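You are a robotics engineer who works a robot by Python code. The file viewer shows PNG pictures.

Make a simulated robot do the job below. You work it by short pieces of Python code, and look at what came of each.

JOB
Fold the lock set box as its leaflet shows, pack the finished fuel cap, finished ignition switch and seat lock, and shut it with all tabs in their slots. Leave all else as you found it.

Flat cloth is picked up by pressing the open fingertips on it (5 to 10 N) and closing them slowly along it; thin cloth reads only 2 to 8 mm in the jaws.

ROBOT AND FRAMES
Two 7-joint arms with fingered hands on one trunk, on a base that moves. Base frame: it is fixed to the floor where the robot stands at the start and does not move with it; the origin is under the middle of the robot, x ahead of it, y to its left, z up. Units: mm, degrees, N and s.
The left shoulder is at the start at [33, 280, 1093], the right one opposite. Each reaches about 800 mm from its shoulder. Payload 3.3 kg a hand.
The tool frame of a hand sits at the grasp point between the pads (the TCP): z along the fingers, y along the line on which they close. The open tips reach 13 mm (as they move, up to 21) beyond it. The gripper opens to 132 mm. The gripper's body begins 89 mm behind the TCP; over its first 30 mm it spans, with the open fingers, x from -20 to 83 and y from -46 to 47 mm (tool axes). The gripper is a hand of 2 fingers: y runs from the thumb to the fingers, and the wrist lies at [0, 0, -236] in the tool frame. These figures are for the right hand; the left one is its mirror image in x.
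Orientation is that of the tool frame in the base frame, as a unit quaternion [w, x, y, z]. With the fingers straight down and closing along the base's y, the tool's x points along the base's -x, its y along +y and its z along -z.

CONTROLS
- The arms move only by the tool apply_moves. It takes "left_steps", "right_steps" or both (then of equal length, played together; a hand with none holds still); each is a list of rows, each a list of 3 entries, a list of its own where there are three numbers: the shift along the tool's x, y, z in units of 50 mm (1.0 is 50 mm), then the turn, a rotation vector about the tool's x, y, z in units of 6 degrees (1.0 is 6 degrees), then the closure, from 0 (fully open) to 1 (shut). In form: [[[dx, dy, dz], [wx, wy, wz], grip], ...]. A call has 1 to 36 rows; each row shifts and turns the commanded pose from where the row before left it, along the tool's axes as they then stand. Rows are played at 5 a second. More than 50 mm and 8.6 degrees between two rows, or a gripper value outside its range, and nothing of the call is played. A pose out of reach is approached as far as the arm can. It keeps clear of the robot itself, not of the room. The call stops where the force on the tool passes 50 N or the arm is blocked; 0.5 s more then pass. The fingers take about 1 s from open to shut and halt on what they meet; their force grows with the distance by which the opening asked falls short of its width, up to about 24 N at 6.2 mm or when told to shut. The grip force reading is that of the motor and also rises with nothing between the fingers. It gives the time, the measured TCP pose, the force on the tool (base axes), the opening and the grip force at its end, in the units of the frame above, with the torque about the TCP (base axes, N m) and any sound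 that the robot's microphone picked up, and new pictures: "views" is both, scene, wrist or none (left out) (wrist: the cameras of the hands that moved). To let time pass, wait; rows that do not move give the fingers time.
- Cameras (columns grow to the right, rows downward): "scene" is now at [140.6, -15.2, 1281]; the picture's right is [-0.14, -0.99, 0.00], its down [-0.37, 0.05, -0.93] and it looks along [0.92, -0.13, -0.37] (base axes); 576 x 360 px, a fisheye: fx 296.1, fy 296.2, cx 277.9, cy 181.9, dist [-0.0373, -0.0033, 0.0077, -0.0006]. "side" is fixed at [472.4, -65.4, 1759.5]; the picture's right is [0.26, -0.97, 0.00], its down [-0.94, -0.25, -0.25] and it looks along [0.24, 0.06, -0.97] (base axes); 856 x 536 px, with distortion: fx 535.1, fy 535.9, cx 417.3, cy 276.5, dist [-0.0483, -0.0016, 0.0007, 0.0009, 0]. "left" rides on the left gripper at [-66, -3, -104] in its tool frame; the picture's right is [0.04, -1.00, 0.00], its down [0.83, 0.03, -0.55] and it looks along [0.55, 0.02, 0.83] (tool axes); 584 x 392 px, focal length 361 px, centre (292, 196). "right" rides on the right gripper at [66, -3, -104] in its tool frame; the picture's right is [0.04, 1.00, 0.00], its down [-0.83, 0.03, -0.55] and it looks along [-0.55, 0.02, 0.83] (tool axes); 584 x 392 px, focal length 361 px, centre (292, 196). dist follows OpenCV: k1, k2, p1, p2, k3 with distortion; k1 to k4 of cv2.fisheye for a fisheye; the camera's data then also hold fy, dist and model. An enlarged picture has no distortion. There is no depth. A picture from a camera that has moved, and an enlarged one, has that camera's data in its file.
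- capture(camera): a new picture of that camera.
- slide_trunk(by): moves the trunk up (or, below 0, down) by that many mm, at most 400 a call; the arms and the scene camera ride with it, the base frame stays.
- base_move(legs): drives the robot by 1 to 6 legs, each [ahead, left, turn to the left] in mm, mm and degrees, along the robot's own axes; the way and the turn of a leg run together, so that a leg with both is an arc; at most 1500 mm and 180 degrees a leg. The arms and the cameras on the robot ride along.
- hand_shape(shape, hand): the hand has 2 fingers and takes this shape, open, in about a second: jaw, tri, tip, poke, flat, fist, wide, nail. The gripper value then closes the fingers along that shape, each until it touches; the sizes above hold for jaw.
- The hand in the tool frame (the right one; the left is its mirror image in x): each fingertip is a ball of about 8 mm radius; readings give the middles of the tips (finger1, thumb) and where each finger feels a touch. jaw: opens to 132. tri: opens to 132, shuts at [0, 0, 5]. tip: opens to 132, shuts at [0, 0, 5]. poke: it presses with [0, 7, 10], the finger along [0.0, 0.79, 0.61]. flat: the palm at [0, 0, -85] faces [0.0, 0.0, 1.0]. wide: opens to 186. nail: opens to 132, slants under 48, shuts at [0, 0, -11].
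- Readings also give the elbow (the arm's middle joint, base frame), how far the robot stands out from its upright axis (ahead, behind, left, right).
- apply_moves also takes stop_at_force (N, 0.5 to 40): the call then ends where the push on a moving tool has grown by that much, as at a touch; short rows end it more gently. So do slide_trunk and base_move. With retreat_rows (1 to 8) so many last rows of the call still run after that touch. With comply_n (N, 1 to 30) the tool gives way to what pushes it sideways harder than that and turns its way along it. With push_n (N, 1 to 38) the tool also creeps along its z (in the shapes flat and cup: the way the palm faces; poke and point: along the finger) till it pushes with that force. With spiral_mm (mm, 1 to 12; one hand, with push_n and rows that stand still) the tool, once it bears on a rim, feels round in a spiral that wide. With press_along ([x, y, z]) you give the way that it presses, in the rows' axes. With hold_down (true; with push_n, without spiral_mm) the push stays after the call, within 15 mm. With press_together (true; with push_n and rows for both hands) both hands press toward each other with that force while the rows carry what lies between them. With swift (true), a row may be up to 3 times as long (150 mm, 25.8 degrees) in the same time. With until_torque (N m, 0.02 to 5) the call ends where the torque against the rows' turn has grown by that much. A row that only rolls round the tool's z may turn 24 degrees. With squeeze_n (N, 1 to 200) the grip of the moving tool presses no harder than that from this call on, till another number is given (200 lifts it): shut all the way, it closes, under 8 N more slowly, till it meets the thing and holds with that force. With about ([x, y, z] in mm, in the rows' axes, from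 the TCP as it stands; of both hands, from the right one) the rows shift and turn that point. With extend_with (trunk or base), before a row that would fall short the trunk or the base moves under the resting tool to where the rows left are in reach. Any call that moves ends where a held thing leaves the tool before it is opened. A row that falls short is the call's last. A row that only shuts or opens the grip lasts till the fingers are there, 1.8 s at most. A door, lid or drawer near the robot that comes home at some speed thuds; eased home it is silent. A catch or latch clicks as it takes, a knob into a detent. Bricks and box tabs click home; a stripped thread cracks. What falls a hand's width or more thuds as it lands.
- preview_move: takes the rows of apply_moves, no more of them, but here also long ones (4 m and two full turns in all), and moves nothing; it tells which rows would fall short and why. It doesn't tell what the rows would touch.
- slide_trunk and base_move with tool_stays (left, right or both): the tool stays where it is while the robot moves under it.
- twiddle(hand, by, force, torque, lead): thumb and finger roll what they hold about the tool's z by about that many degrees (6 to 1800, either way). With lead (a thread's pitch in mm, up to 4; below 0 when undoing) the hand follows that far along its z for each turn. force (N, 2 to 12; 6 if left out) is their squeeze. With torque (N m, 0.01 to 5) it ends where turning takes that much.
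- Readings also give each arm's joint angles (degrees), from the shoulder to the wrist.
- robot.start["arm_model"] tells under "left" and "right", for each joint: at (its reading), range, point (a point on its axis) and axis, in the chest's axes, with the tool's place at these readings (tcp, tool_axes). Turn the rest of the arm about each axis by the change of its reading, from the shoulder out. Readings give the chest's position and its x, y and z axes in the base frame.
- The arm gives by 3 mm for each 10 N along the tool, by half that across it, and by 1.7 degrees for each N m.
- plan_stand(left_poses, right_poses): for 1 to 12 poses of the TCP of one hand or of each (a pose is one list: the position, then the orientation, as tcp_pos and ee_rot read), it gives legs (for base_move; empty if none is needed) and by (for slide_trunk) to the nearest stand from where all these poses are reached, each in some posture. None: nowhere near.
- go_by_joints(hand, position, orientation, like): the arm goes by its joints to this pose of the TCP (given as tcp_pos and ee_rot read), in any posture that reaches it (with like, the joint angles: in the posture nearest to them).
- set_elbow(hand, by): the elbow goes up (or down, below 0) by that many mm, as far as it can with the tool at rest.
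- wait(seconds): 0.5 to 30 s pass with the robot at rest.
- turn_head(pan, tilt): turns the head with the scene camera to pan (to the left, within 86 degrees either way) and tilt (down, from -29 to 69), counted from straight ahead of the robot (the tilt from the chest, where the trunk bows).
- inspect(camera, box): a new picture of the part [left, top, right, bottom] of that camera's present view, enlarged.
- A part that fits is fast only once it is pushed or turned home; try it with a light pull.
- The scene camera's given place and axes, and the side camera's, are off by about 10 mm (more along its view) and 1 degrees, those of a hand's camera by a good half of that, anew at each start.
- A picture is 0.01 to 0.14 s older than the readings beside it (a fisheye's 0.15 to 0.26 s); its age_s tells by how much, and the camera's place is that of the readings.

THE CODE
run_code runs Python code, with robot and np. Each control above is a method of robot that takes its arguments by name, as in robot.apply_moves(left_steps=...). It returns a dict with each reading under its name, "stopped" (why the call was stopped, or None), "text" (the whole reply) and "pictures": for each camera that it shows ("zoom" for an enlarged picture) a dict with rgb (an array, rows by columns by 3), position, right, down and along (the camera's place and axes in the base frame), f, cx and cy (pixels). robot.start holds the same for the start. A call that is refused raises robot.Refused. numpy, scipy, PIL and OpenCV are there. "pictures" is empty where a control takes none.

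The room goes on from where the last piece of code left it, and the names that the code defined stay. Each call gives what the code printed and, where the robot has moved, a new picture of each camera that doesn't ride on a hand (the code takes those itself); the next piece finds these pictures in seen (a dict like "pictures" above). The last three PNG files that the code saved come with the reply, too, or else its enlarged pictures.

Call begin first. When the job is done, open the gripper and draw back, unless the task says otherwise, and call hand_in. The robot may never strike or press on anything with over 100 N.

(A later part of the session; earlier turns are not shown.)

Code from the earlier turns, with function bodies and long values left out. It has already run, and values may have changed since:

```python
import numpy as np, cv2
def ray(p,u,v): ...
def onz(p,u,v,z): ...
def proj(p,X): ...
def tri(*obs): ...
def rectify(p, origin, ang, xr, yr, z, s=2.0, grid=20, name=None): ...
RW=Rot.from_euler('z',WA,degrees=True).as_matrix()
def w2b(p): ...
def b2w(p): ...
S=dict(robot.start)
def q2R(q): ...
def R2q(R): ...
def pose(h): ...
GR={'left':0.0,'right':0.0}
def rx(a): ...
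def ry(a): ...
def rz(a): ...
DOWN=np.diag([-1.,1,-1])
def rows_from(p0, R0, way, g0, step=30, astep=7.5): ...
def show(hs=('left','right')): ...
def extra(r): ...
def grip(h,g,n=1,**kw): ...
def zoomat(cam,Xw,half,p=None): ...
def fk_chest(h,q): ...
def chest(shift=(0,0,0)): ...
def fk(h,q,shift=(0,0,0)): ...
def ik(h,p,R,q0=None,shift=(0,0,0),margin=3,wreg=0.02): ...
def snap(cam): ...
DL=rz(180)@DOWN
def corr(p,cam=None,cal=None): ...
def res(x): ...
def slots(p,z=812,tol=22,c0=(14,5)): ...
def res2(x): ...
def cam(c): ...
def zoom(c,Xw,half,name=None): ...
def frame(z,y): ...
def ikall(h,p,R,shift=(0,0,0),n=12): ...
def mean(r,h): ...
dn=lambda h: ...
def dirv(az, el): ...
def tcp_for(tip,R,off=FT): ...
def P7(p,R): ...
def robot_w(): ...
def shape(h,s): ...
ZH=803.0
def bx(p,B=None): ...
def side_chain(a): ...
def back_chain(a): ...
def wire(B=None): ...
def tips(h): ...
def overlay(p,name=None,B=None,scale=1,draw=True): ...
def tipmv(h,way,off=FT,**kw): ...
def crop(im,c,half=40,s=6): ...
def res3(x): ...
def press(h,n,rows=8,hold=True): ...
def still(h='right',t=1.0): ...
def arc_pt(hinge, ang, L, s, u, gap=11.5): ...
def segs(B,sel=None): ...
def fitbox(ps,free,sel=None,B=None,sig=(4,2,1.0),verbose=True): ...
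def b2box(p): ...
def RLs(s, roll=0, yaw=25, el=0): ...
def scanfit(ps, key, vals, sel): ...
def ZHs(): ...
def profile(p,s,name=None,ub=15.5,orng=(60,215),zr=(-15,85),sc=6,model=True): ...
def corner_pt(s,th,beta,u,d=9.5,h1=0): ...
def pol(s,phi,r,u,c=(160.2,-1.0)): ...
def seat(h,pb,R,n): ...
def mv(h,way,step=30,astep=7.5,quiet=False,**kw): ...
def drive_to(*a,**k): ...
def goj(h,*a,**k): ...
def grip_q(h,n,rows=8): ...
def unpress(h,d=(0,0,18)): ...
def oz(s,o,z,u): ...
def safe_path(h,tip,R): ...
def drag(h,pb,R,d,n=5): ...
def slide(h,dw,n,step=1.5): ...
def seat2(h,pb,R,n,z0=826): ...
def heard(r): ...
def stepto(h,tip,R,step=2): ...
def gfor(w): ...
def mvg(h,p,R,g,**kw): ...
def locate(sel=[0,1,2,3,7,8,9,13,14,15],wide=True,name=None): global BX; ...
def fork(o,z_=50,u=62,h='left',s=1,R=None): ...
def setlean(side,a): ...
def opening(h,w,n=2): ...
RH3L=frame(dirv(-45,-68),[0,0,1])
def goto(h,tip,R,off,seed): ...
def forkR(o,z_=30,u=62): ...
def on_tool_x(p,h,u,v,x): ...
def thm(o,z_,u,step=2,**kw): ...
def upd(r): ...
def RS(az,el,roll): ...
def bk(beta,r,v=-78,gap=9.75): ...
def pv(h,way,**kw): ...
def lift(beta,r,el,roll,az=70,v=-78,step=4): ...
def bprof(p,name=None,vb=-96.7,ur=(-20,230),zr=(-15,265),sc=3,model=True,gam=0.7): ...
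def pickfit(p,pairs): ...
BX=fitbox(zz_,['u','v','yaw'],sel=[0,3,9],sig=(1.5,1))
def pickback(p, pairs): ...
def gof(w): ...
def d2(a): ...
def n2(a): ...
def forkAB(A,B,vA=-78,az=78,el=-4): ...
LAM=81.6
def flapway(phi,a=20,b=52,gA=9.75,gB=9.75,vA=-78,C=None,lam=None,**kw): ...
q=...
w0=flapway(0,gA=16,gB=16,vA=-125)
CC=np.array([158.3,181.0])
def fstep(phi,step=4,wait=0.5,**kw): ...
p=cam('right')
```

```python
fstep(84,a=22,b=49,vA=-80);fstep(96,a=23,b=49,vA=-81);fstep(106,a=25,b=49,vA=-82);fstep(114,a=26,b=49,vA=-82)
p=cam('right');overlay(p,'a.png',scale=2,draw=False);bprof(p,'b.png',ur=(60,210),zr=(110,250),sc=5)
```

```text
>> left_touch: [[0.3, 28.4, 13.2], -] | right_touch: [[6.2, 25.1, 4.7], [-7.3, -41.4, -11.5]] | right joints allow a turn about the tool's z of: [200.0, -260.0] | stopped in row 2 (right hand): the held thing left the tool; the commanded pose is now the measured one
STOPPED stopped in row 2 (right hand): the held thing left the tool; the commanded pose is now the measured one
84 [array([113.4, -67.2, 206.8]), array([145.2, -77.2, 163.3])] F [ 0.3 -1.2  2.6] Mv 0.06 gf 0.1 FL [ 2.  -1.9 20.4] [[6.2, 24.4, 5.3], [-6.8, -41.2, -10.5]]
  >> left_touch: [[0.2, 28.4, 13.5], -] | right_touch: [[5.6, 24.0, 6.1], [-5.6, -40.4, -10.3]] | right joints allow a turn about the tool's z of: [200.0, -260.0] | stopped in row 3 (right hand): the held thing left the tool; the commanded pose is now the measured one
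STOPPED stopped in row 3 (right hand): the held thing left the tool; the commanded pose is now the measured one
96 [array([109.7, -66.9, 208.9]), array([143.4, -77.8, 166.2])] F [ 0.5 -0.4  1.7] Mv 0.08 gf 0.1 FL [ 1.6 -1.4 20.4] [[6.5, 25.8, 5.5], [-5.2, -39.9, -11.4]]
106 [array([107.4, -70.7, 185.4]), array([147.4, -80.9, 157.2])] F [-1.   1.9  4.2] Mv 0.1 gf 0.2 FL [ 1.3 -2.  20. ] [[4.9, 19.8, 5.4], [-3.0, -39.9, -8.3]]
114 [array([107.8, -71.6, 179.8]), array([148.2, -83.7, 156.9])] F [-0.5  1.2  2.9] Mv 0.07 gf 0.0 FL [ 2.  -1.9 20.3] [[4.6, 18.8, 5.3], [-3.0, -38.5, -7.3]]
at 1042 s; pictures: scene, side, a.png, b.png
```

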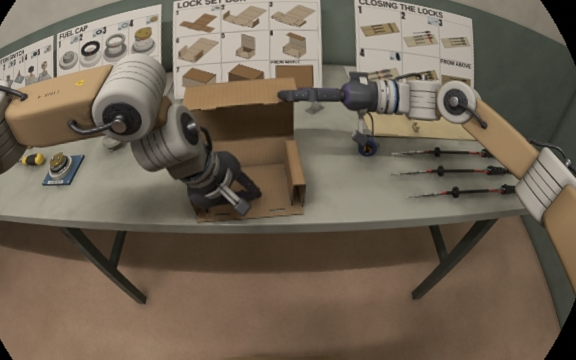

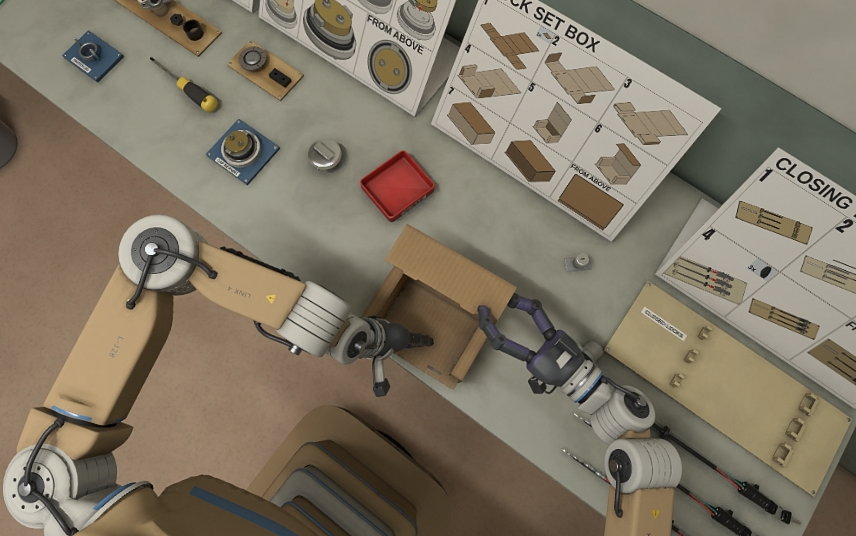

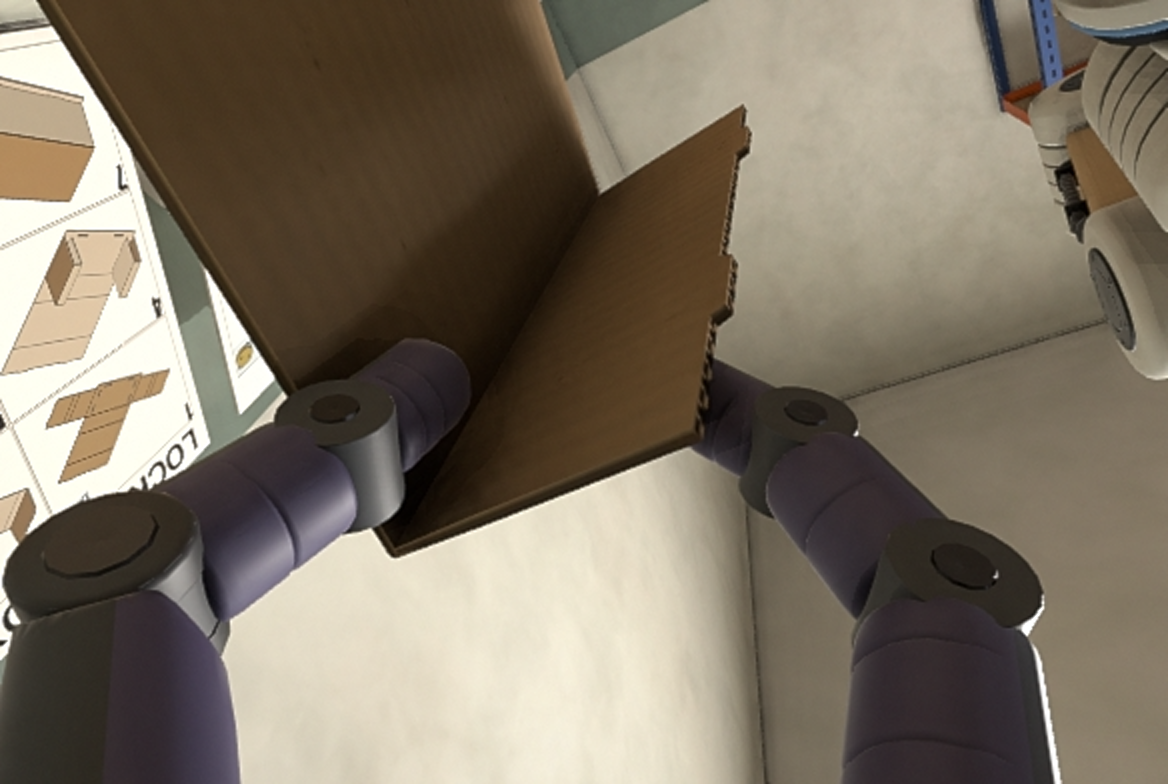

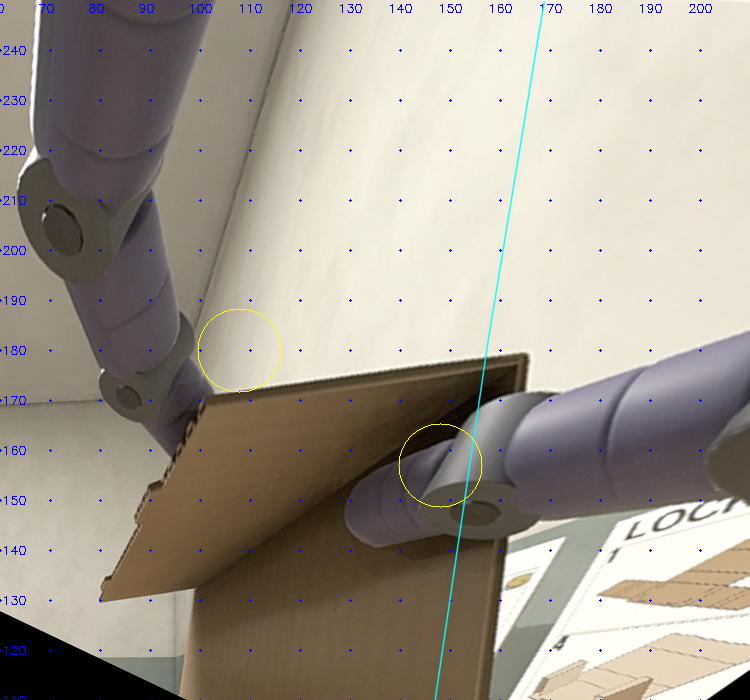

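```python
def fAB(A,B,vA=-82,step=3,**kw):
    for i in range(3):
        r=mv('right',[forkAB(A,B,vA,**kw)],step=step,astep=3,quiet=True)
        if not r['stopped']: break
    r2=upd(robot.wait(seconds=0.5))
    print([b2box(t)-[0,0,ZH] for t in tips('right')],'F',mean(r2,'right'),'FL',mean(r2,'left'),r2.get('right_touch'))
fAB((144,154),(110,170))
p=cam('right');bprof(p,'c.png',ur=(60,210),zr=(110,250),sc=5)
r=upd(robot.wait(seconds=25));print(mean(r,'right'))
fAB((142,154),(110,180));fAB((138,154),(110,200));fAB((134,152),(112,212))
still(t=3)
p=cam('right');overlay(p,'a.png',scale=2,draw=False);bprof(p,'b.png',ur=(60,210),zr=(110,250),sc=5)
```

```text
[array([105.3, -70.5, 173.4]), array([148.5, -82. , 152.1])] F [-0.7 -0.6  3.7] FL [ 2.  -1.6 19.9] [[5.4, 20.3, 6.4], [-2.0, -38.9, -6.2]]
[-0.1 -0.1  2.1]
[array([110.3, -72.7, 178.5]), array([141.7, -81.2, 152.6])] F [ 0.4 -0.2 -0.1] FL [ 1.3 -1.7 20.4] None
[array([111.3, -71.6, 199.3]), array([139.1, -81.1, 153.1])] F [ 0.  -0.4 -0.9] FL [ 1.3 -1.4 20.4] None
[array([111.4, -72.8, 212.3]), array([134.2, -82.5, 151.6])] F [-0.3  0.3 -0.3] FL [ 2.  -1.9 20.4] None
    left meanF [1.64, -1.58, 20.4] tip [ 53.4 -23.6 807.5] [[0.2, 28.2, 13.2], None]
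    right meanF [-0.09, -0.11, -0.07] tip [ 119.4  -74.9 1015.2]
at 1078 s; pictures: scene, side, c.png, a.png, b.png
```

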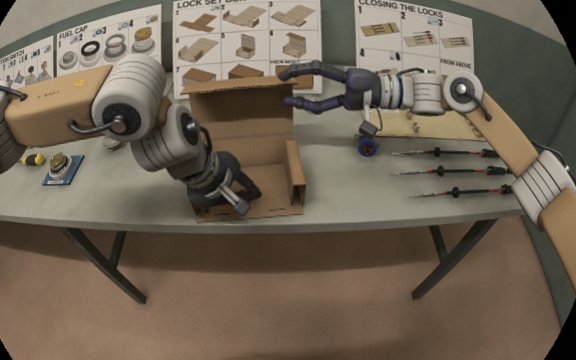

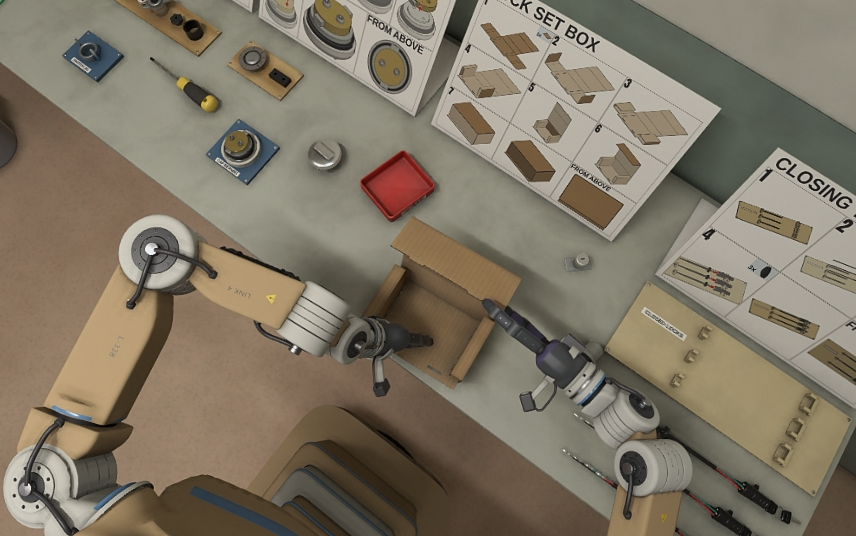

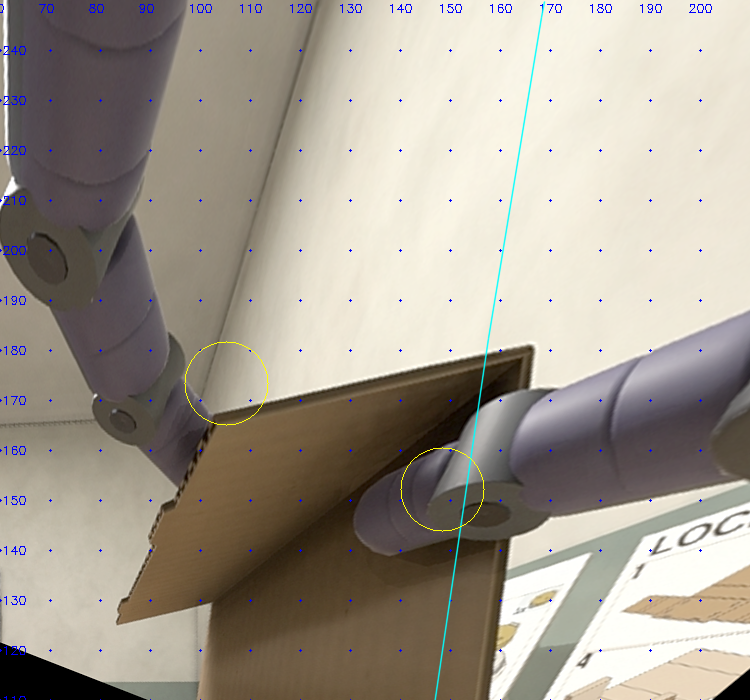

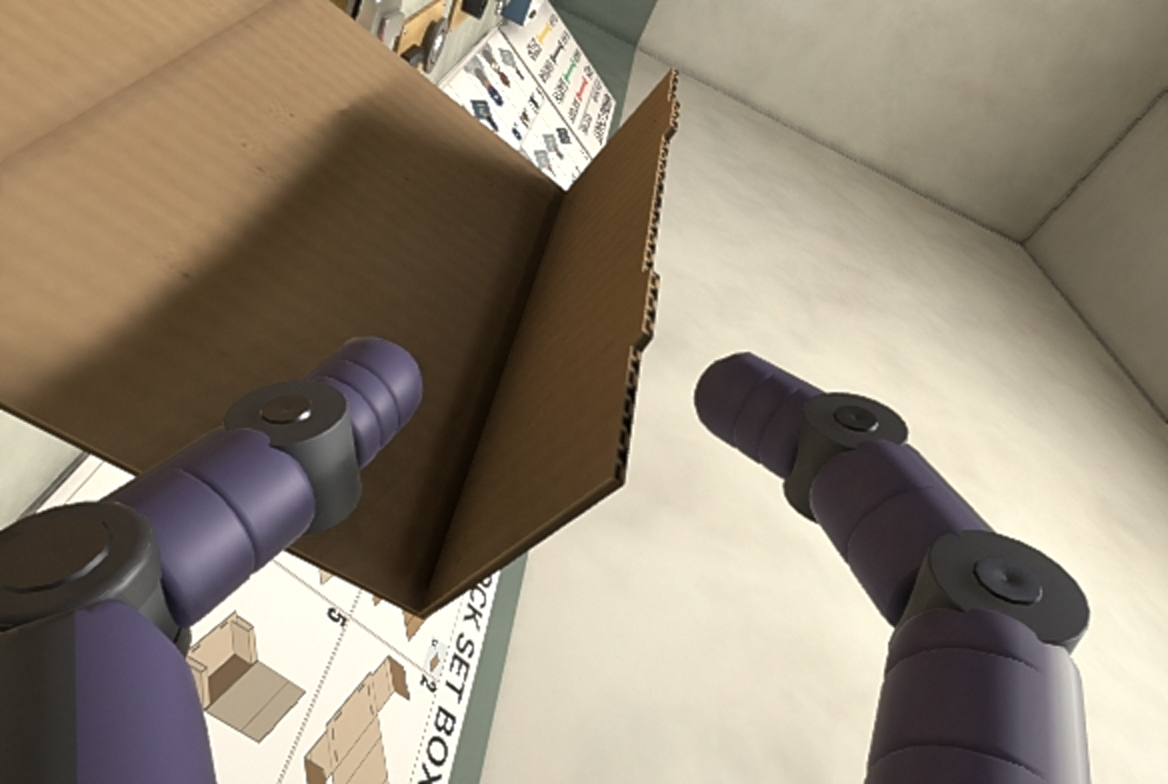

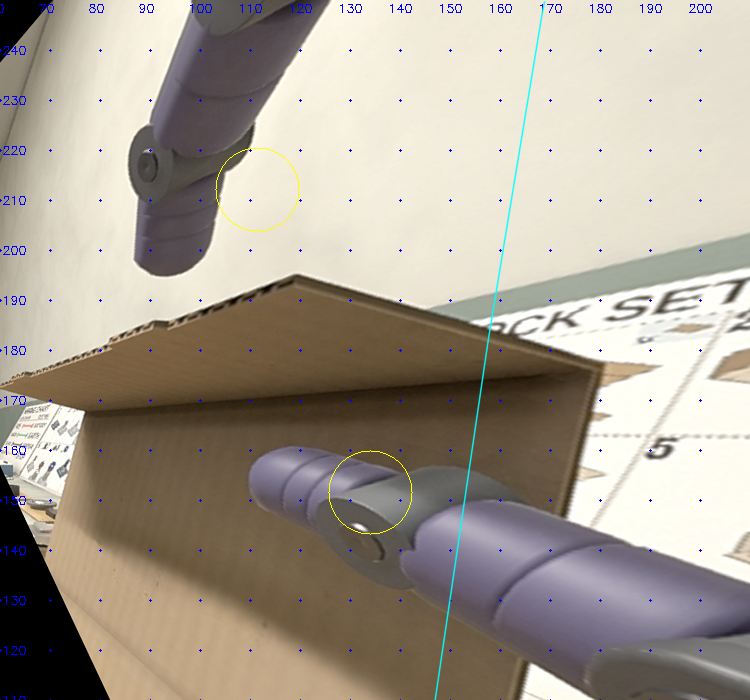

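```python
fAB((144,150),(116,198));fAB((144,148),(113,180));fAB((144,146),(113,169));fAB((143,144),(113,162))
p=cam('right');bprof(p,'c.png',ur=(60,210),zr=(110,250),sc=5)
r=upd(robot.wait(seconds=15));print(mean(r,'right'))
fAB((141,146),(112,175));fAB((138,150),(110,195));fAB((134,150),(112,210))
still(t=3)
p=cam('right');bprof(p,'b.png',ur=(60,210),zr=(110,250),sc=5)
```

```text
[array([115. , -73. , 198.7]), array([144. , -82.3, 149.1])] F [-0.3  0.2  0.4] FL [ 1.8 -1.8 20.1] [[-2.2, 21.8, 6.6], None]
[array([114.1, -74.5, 180. ]), array([143.5, -82.9, 148.1])] F [0.1 0.3 0.1] FL [ 1.4 -1.3 20.6] None
[array([114.3, -72.6, 167.5]), array([144.4, -81. , 145. ])] F [ 0.3 -0.4 -0.3] FL [ 1.6 -1.7 20.3] None
[array([115.1, -74.6, 161.8]), array([144.6, -83.2, 145.2])] F [-0.5  0.1 -0.1] FL [ 1.5 -1.2 20.3] None
[0. 0. 0.]
[array([110.4, -74.4, 175.1]), array([139.6, -81.6, 146.5])] F [-0.3  0.4  0.1] FL [ 1.7 -1.5 20.5] None
[array([111.4, -73. , 194.3]), array([139.6, -81.6, 149.5])] F [-0.3 -0.   0. ] FL [ 1.7 -1.7 20.6] None
[array([111.3, -72.9, 211.2]), array([133.6, -82.3, 150.3])] F [ 0.2  0.4 -0. ] FL [ 1.6 -1.7 20.8] None
    left meanF [1.5, -1.4, 20.41] tip [ 53.4 -23.6 807.5] [[-0.1, 28.3, 12.5], None]
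    right meanF [0.13, -0.26, 0.16] tip [ 119.3  -75.  1014.2]
at 1109 s; pictures: scene, side, c.png, b.png
```

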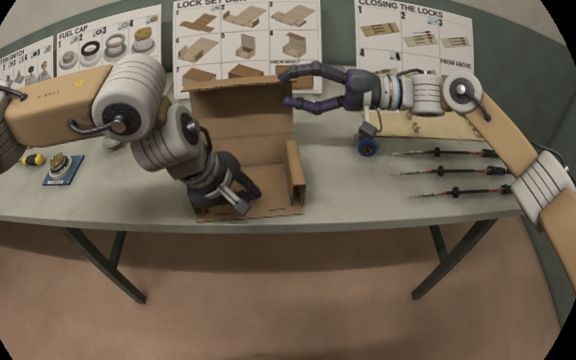

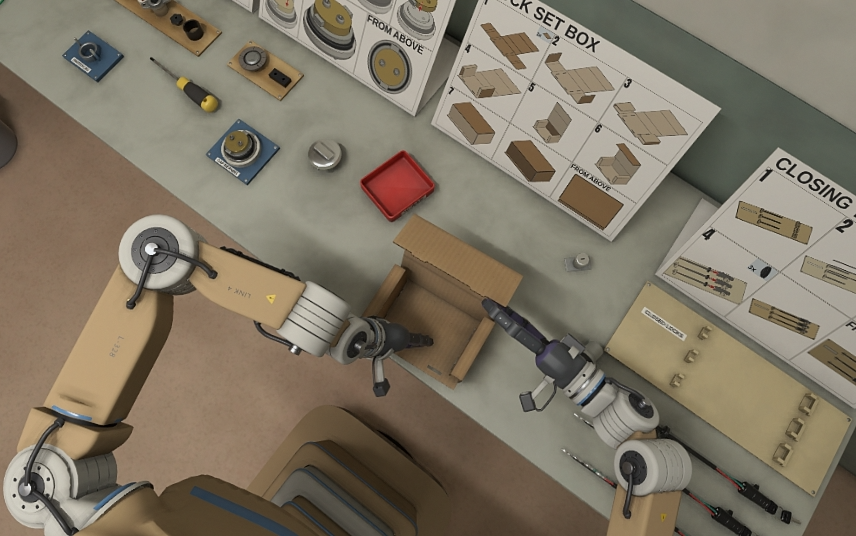

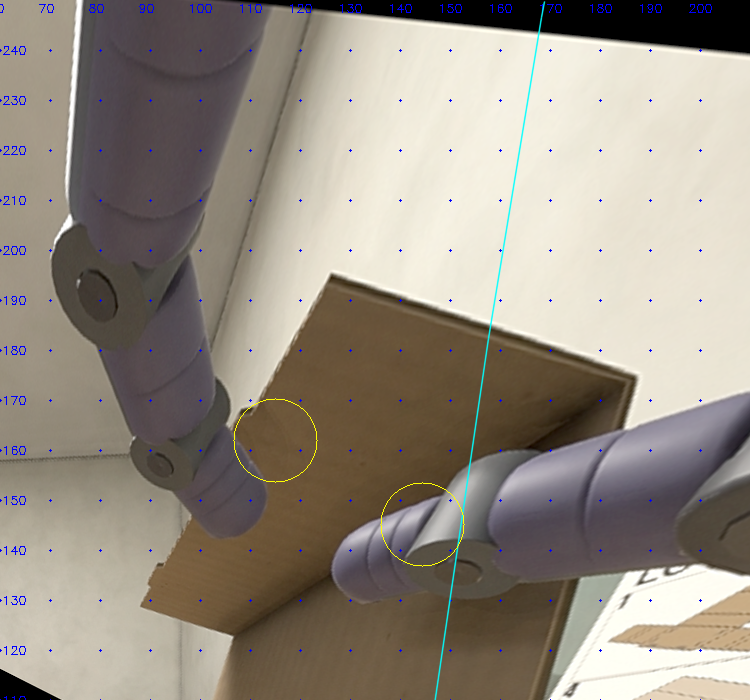

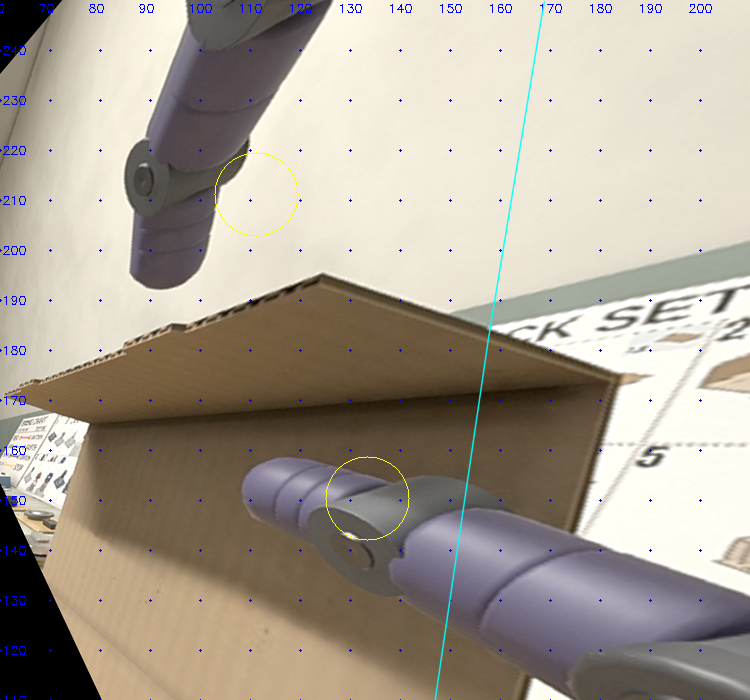

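```python
fAB((152,150),(140,212))
fAB((158,150),(136,198));fAB((160,149),(133,186));fAB((161,148),(132,176))
p=cam('right');bprof(p,'c.png',ur=(80,230),zr=(110,250),sc=5)
```

```text
[array([139.9, -74.2, 211.7]), array([151.9, -81.7, 149.2])] F [ 0.1 -0.   0. ] FL [ 1.7 -1.6 20.6] None
[array([135.9, -73.7, 198.2]), array([158.3, -82.5, 149.6])] F [ 0.2 -0.5  0.5] FL [ 1.1 -1.1 20.4] [[4.1, 22.3, 5.7], None]
[array([131.3, -71.6, 188. ]), array([159. , -82.3, 148.7])] F [0.  0.1 1.1] FL [ 1.7 -1.6 20.2] [[4.9, 21.0, 6.4], None]
[array([130.3, -71. , 178.2]), array([160.4, -81.8, 147.5])] F [-0.3 -0.1  1.5] FL [ 1.4 -1.8 21.1] [[4.4, 19.1, 7.3], None]
at 1117 s; pictures: scene, side, c.png
```

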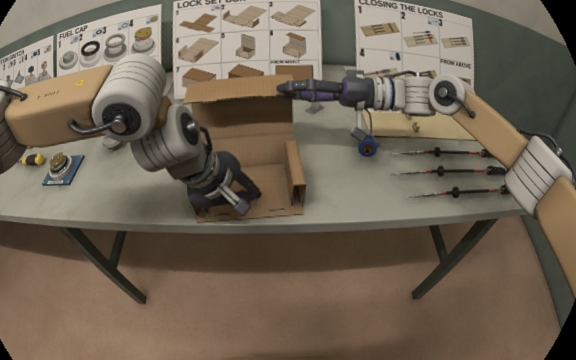

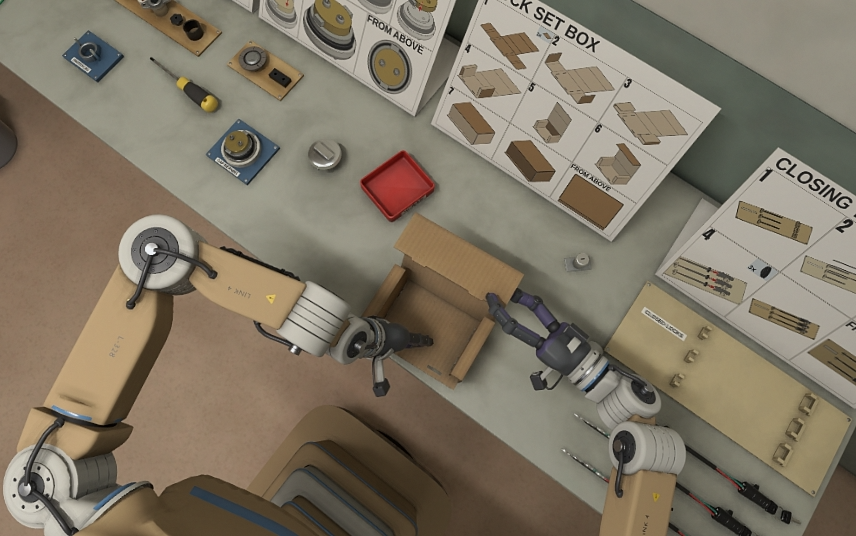

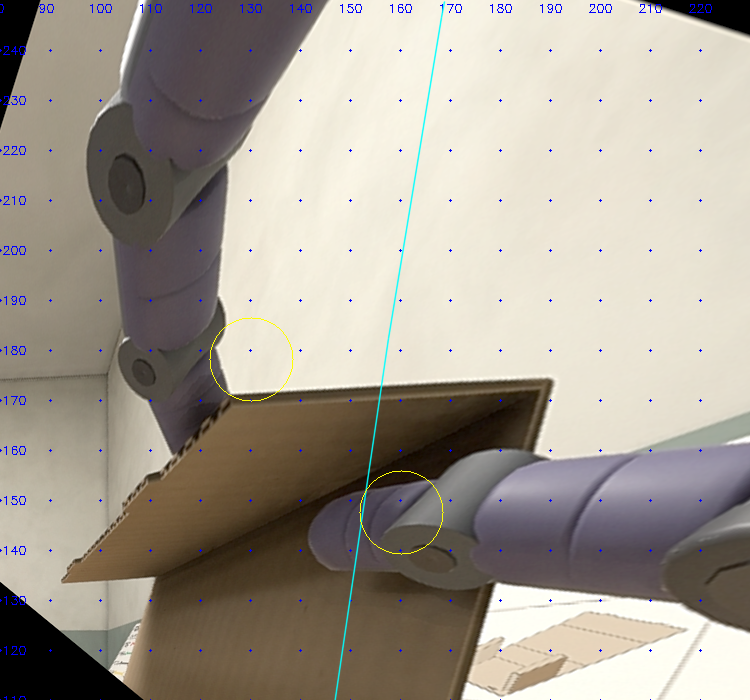

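```python
fAB((161,143),(133.5,168))
p=cam('right');bprof(p,'c.png',ur=(80,230),zr=(110,250),sc=5)
r=upd(robot.wait(seconds=15));print(mean(r,'right'))
fAB((158,146),(132,180));fAB((154,148),(132,198));fAB((148,148),(132,214))
still(t=3)
p=cam('right');bprof(p,'b.png',ur=(80,230),zr=(110,250),sc=5)
```

```text
[array([133.4, -73.3, 169.3]), array([161.1, -83.2, 144.8])] F [-0.4  0.5  2.3] FL [ 1.6 -2.  20.4] [[3.3, 15.4, 6.1], None]
[-0.2  0.9  2.2]
[array([132.4, -76. , 179.1]), array([158.5, -83.7, 145.7])] F [ 0.6 -0.1  0.7] FL [ 1.2 -1.7 20.9] [[4.3, 15.6, 4.8], None]
[array([131.4, -73.2, 199. ]), array([153. , -82. , 148.4])] F [-0.1  0.2  0.1] FL [ 1.1 -1.7 20.4] None
[array([132.2, -74.8, 213.1]), array([149.4, -82.9, 147.4])] F [ 0.1 -0.1  0. ] FL [ 1.7 -1.6 21. ] None
    left meanF [1.32, -1.38, 20.69] tip [ 53.4 -23.5 807.5] [[-0.1, 28.0, 13.5], None]
    right meanF [-0.05, -0.1, -0.08] tip [ 140.3  -75.2 1016.1]
at 1143 s; pictures: scene, side, c.png, b.png
```

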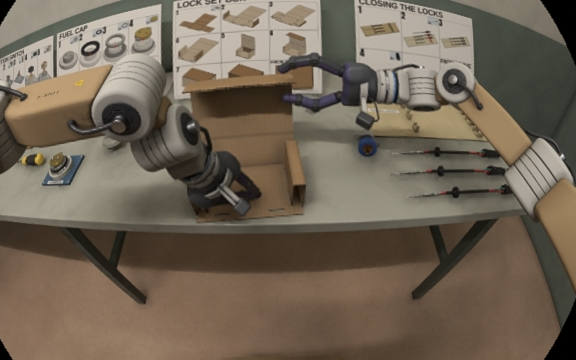

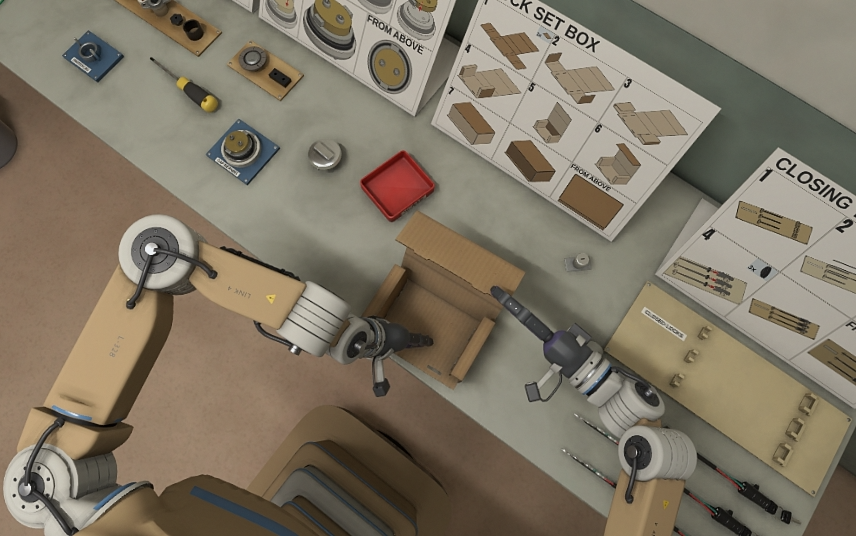

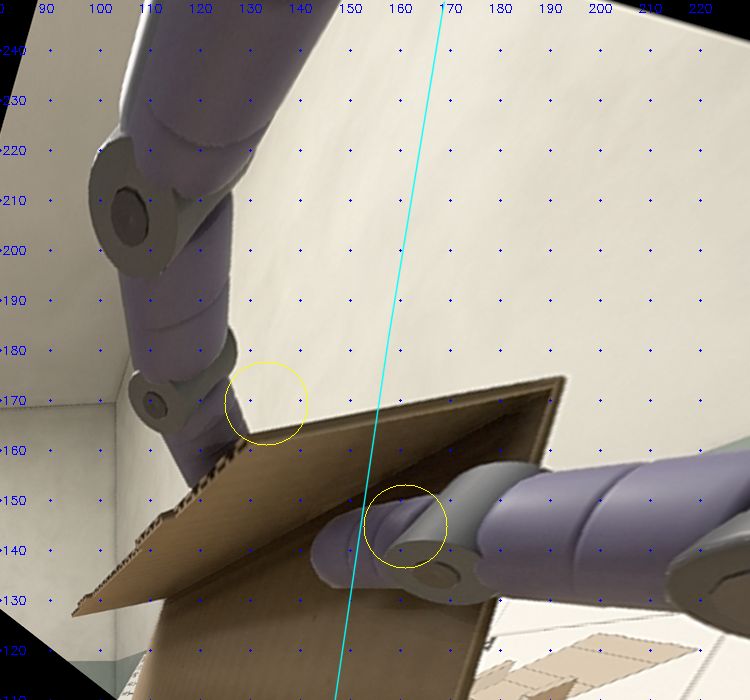

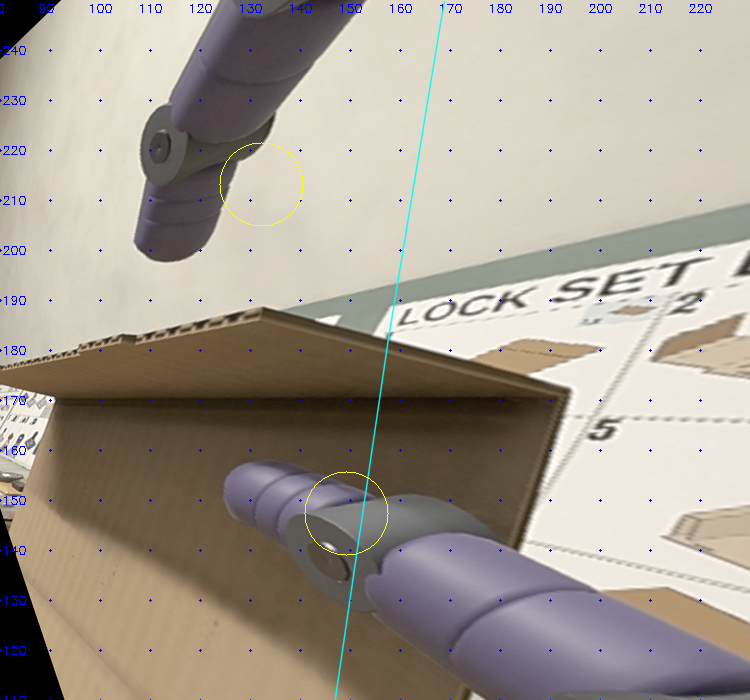

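```python
p0,R0=pose('right')
mv('right',(p0+[-5,-70,0],R0,GR['right']),quiet=True,step=15)
unpress('left',(0,0,20))
tipmv('left',[(bx([30,-10,ZH+110]),RH3L)],quiet=True,step=20)
BX['B']=[72,0,93.6]
p0,R0=pose('right')
way=[(np.array([60,-190,1000]),RS(45,-40,-60),GR['right']),(np.array([90,-240,960]),DOWN,0.2)]
print(DOWN, DL)
if pv('right',way): mv('right',way)
z1=zoom('side',[190,-268,820],45,'a.png');z2=zoom('side',[335,-163,815],45,'b.png');z3=zoom('side',[235,350,820],45,'c.png')
```

```text
[[-1.  0.  0.]
 [ 0.  1.  0.]
 [ 0.  0. -1.]] [[ 1. -0.  0.]
 [-0. -1.  0.]
 [ 0.  0. -1.]]
22 every row is in reach
  >> right joints allow a turn about the tool's z of: [130.0, -230.0]
right p [  90.4 -241.2  959.4] z [-0.0, -0.0, -1.0] y [0.0, 1.0, -0.0] F [ 0.3 -0.7 -0.2] M [0.02, 0.02, 0.03] w 104.4 gf 0.0 tips [[0.1, 59.9, 5.1], [0.0, -60.4, 5.1]] q [128.5, -7.6, -143.7, 49.1, -69.1, 62.7, 50.6]
at 1152 s; pictures: scene, side, a.png, b.png, c.png
```

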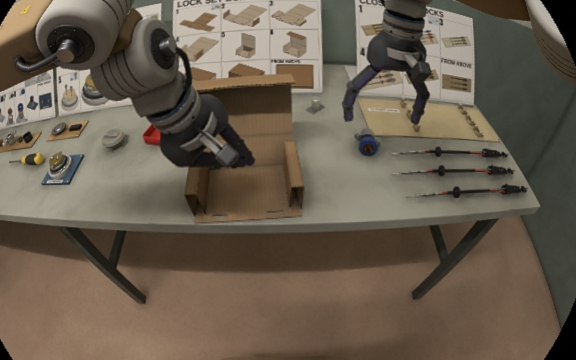

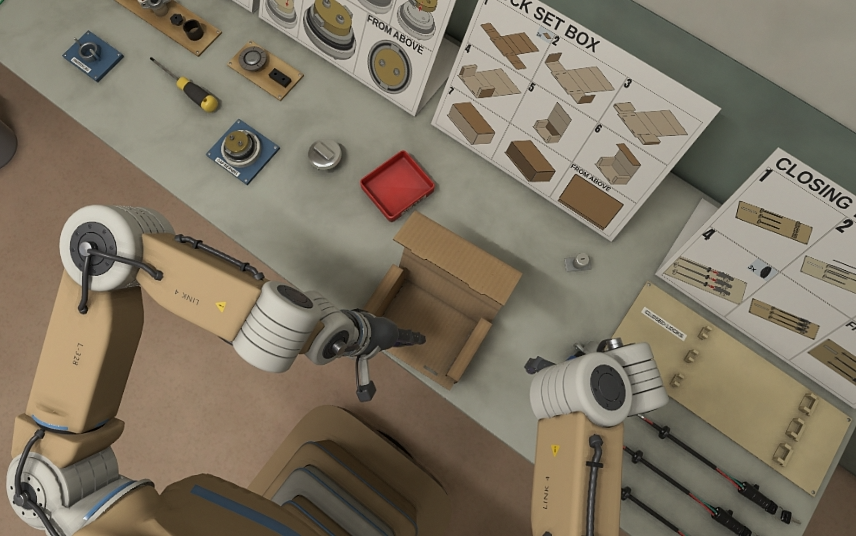

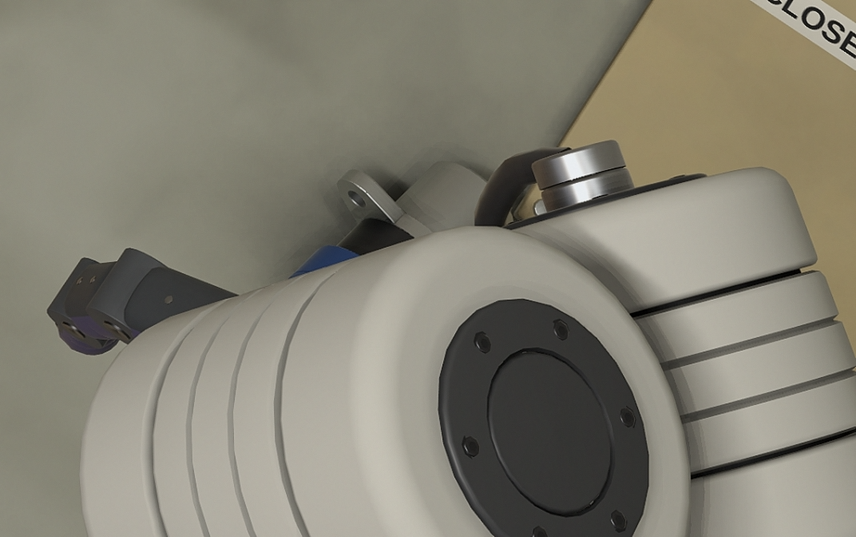

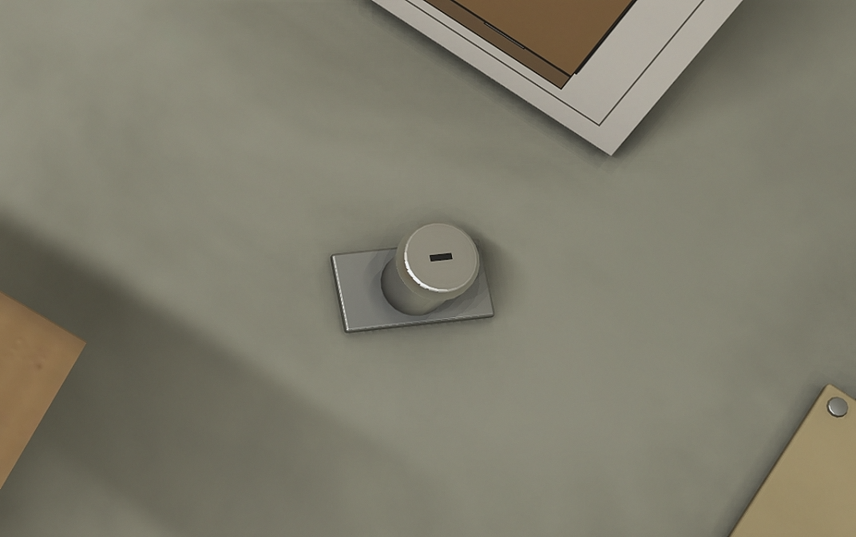

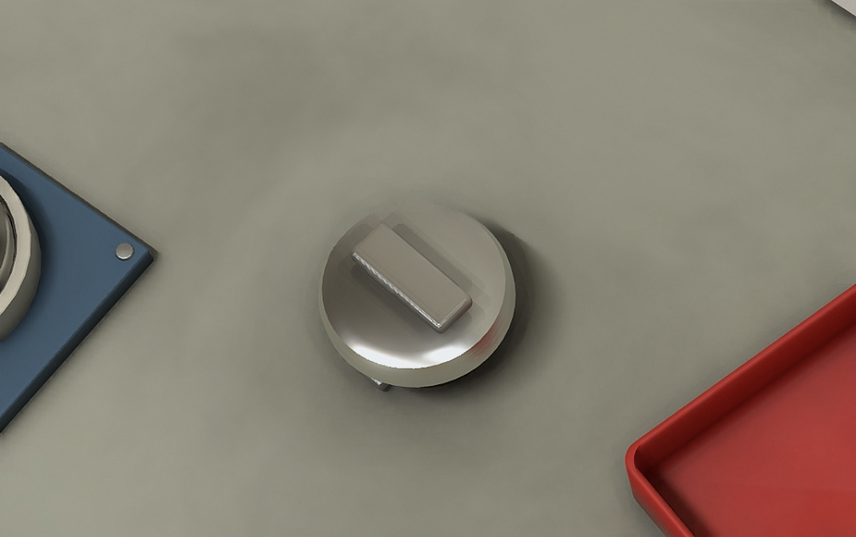

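```python
for px in ((332,255),(347,332),(494,316)): print('plate',b2w(onz(z2,*px,803)))
for h_ in (825,830,835,840): print(h_,'lock top',b2w(onz(z2,442,257,h_)),b2w(onz(z2,406,260,h_)),b2w(onz(z2,478,255,h_)))
for h_ in (820,825,830,835): print(h_,'cap',b2w(onz(z3,319,295,h_)),b2w(onz(z3,516,293,h_)),'bar',b2w(onz(z3,412,275,h_+8)))
pr=cam('right');overlay(pr,'a.png',scale=2,draw=False)
zs=zoom('scene',[190,-268,820],25,'b.png')
zc=zoom('scene',[235,350,820],25,'c.png')
```

```text
plate [ 327.8 -136.2  803. ]
plate [ 309.1 -153.5  803. ]
plate [ 340.9 -188.1  803. ]
825 lock top [ 338.2 -162.8  825. ] [ 330.8 -154.3  825. ] [ 345.3 -171.4  825. ]
830 lock top [ 336.  -162.4  830. ] [ 328.7 -153.9  830. ] [ 343.1 -171.   830. ]
835 lock top [ 333.8 -161.9  835. ] [ 326.5 -153.5  835. ] [ 340.9 -170.5  835. ]
840 lock top [ 331.7 -161.5  840. ] [ 324.4 -153.1  840. ] [ 338.7 -170.   840. ]
820 cap [207.6 376.  820. ] [246.3 324.3 820. ] bar [228.7 352.2 828. ]
825 cap [206.1 373.6 825. ] [244.6 322.1 825. ] bar [227.1 349.8 833. ]
830 cap [204.6 371.1 830. ] [242.9 320.  830. ] bar [225.5 347.5 838. ]
835 cap [203.2 368.7 835. ] [241.3 317.8 835. ] bar [223.9 345.1 843. ]
at 1152 s; pictures: a.png, b.png, c.png
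```

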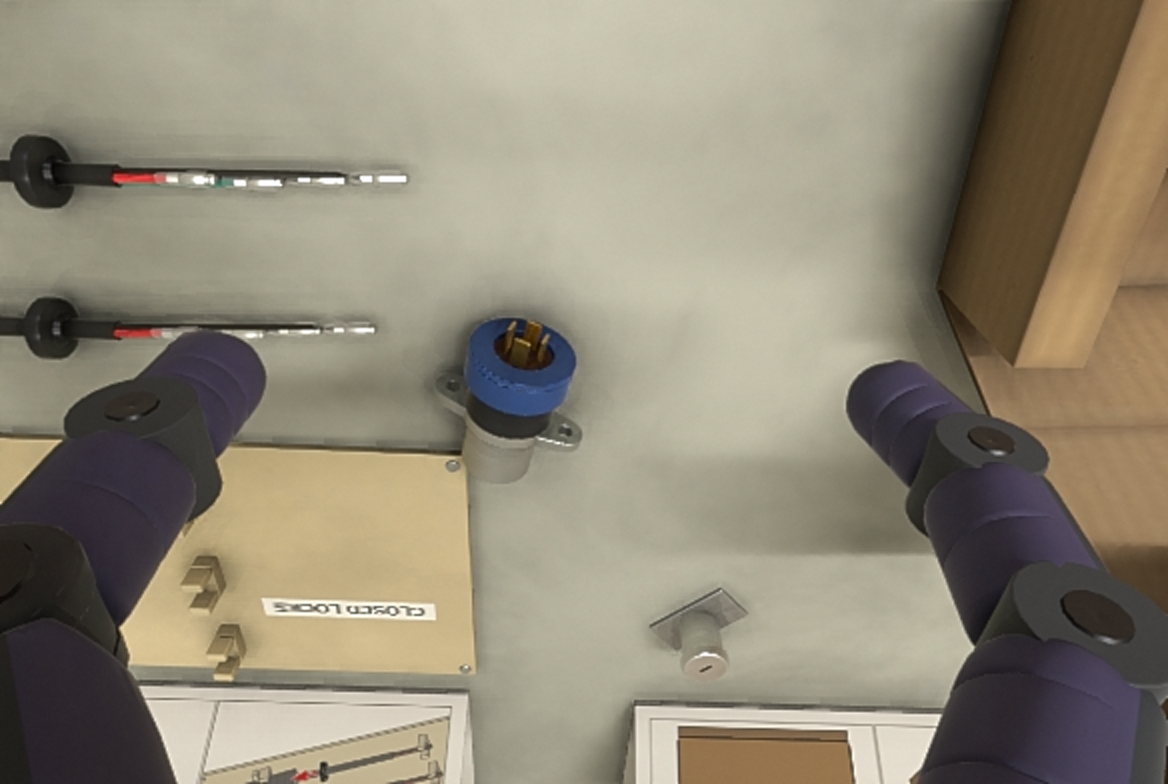

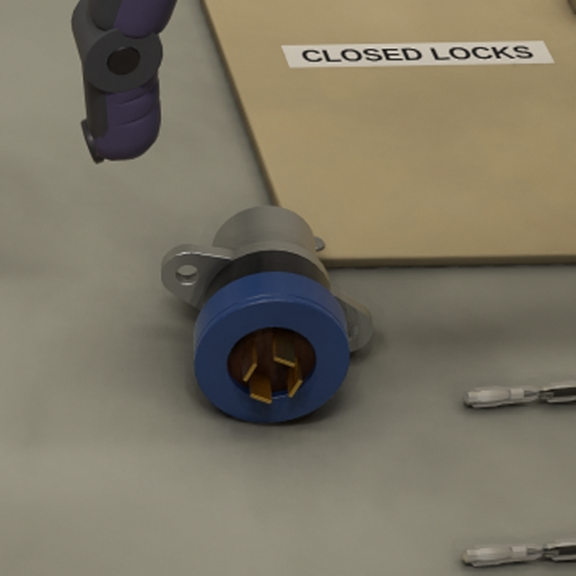

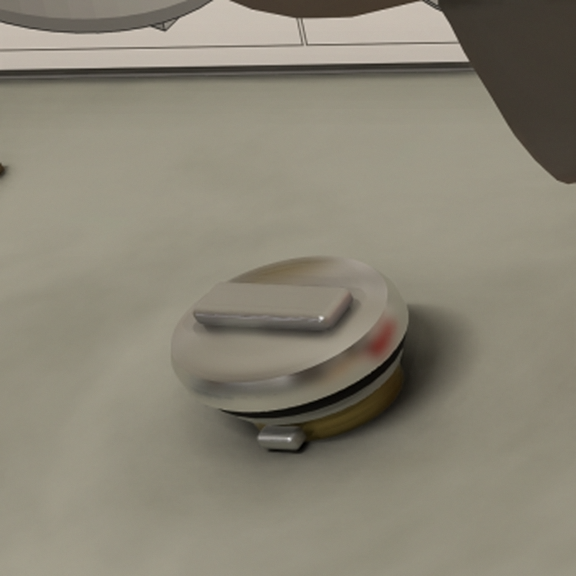

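```python
def RG(az,el,flip=1): # approach azimuth/elevation, closing line horizontal; flip=1: y to the left
    return frame(dirv(az,el),flip*dirv(az+90,0))
mv('right',(np.array([20,-300,980.]),RG(10,-65),GR['right']),quiet=True);show('right')
for sh in ((0,0),(48,40),(70,60)):
    shift=(sh[0],sh[1],0);print('shift',sh)
    for nm,h,P_,R_ in (('cap','left',[224,346,826],RG(0,-62,-1)),('capput','left',bx([90,38,830]),RG(-70,-62,-1)),('sw','right',[175,-265,825],RG(-8,-65)),('swput','right',bx([52,-30,828]),RG(4,-65)),('lock','right',[334,-162,826],RG(22,-45)),('lockput','right',bx([35,36,829]),RG(0,-45))):
        s=ikall(h,np.array(P_,float),R_,shift=shift,n=6);print('  ',nm,(round(s[0][0]),np.round(s[0][1]).astype(int).tolist()) if s else None)
z1=zoom('side',[190,-268,820],45,'a.png')
```

```text
right p [  19.  -300.2  979.3] z [0.42, 0.07, -0.9] y [-0.17, 0.99, 0.0] F [-0.9  0.4 -0.4] M [0.01, -0.05, -0.01] w 104.4 gf 0.0 tips [[0.1, 59.9, 5.1], [0.0, -60.4, 5.1]] q [142.6, 35.5, -116.0, 119.5, -65.9, 11.9, 72.7]
shift (0, 0)
   cap (33, [61, 16, 15, 51, -45, -82, -66])
   capput (29, [100, 25, -101, 82, -55, 12, -8])
   sw (6, [93, 12, -85, 57, -78, -22, 48])
   swput (6, [102, -17, -99, 66, -78, -13, 78])
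   lock None
   lockput (5, [55, -18, -77, 81, 14, -100, -26])
shift (48, 40)
   cap (17, [47, 4, 18, 82, -14, -98, -94])
   capput (23, [96, 25, -92, 94, -61, 1, 1])
   sw (7, [42, -3, -5, 94, -16, -108, -63])
   swput None
   lock (29, [76, 6, -50, 35, -43, -29, -30])
   lockput (5, [49, -11, -74, 100, -8, -110, -9])
shift (70, 60)
   cap (13, [43, 2, 15, 91, -9, -102, -96])
   capput (22, [95, 23, -90, 99, -62, -2, 7])
   sw (16, [108, 29, -111, 95, -68, -12, 72])
   swput (3, [107, -5, -101, 102, -81, -14, 103])
   lock (40, [81, 17, -75, 53, -44, -19, -4])
   lockput None
at 1154 s; pictures: scene, side, a.png
```

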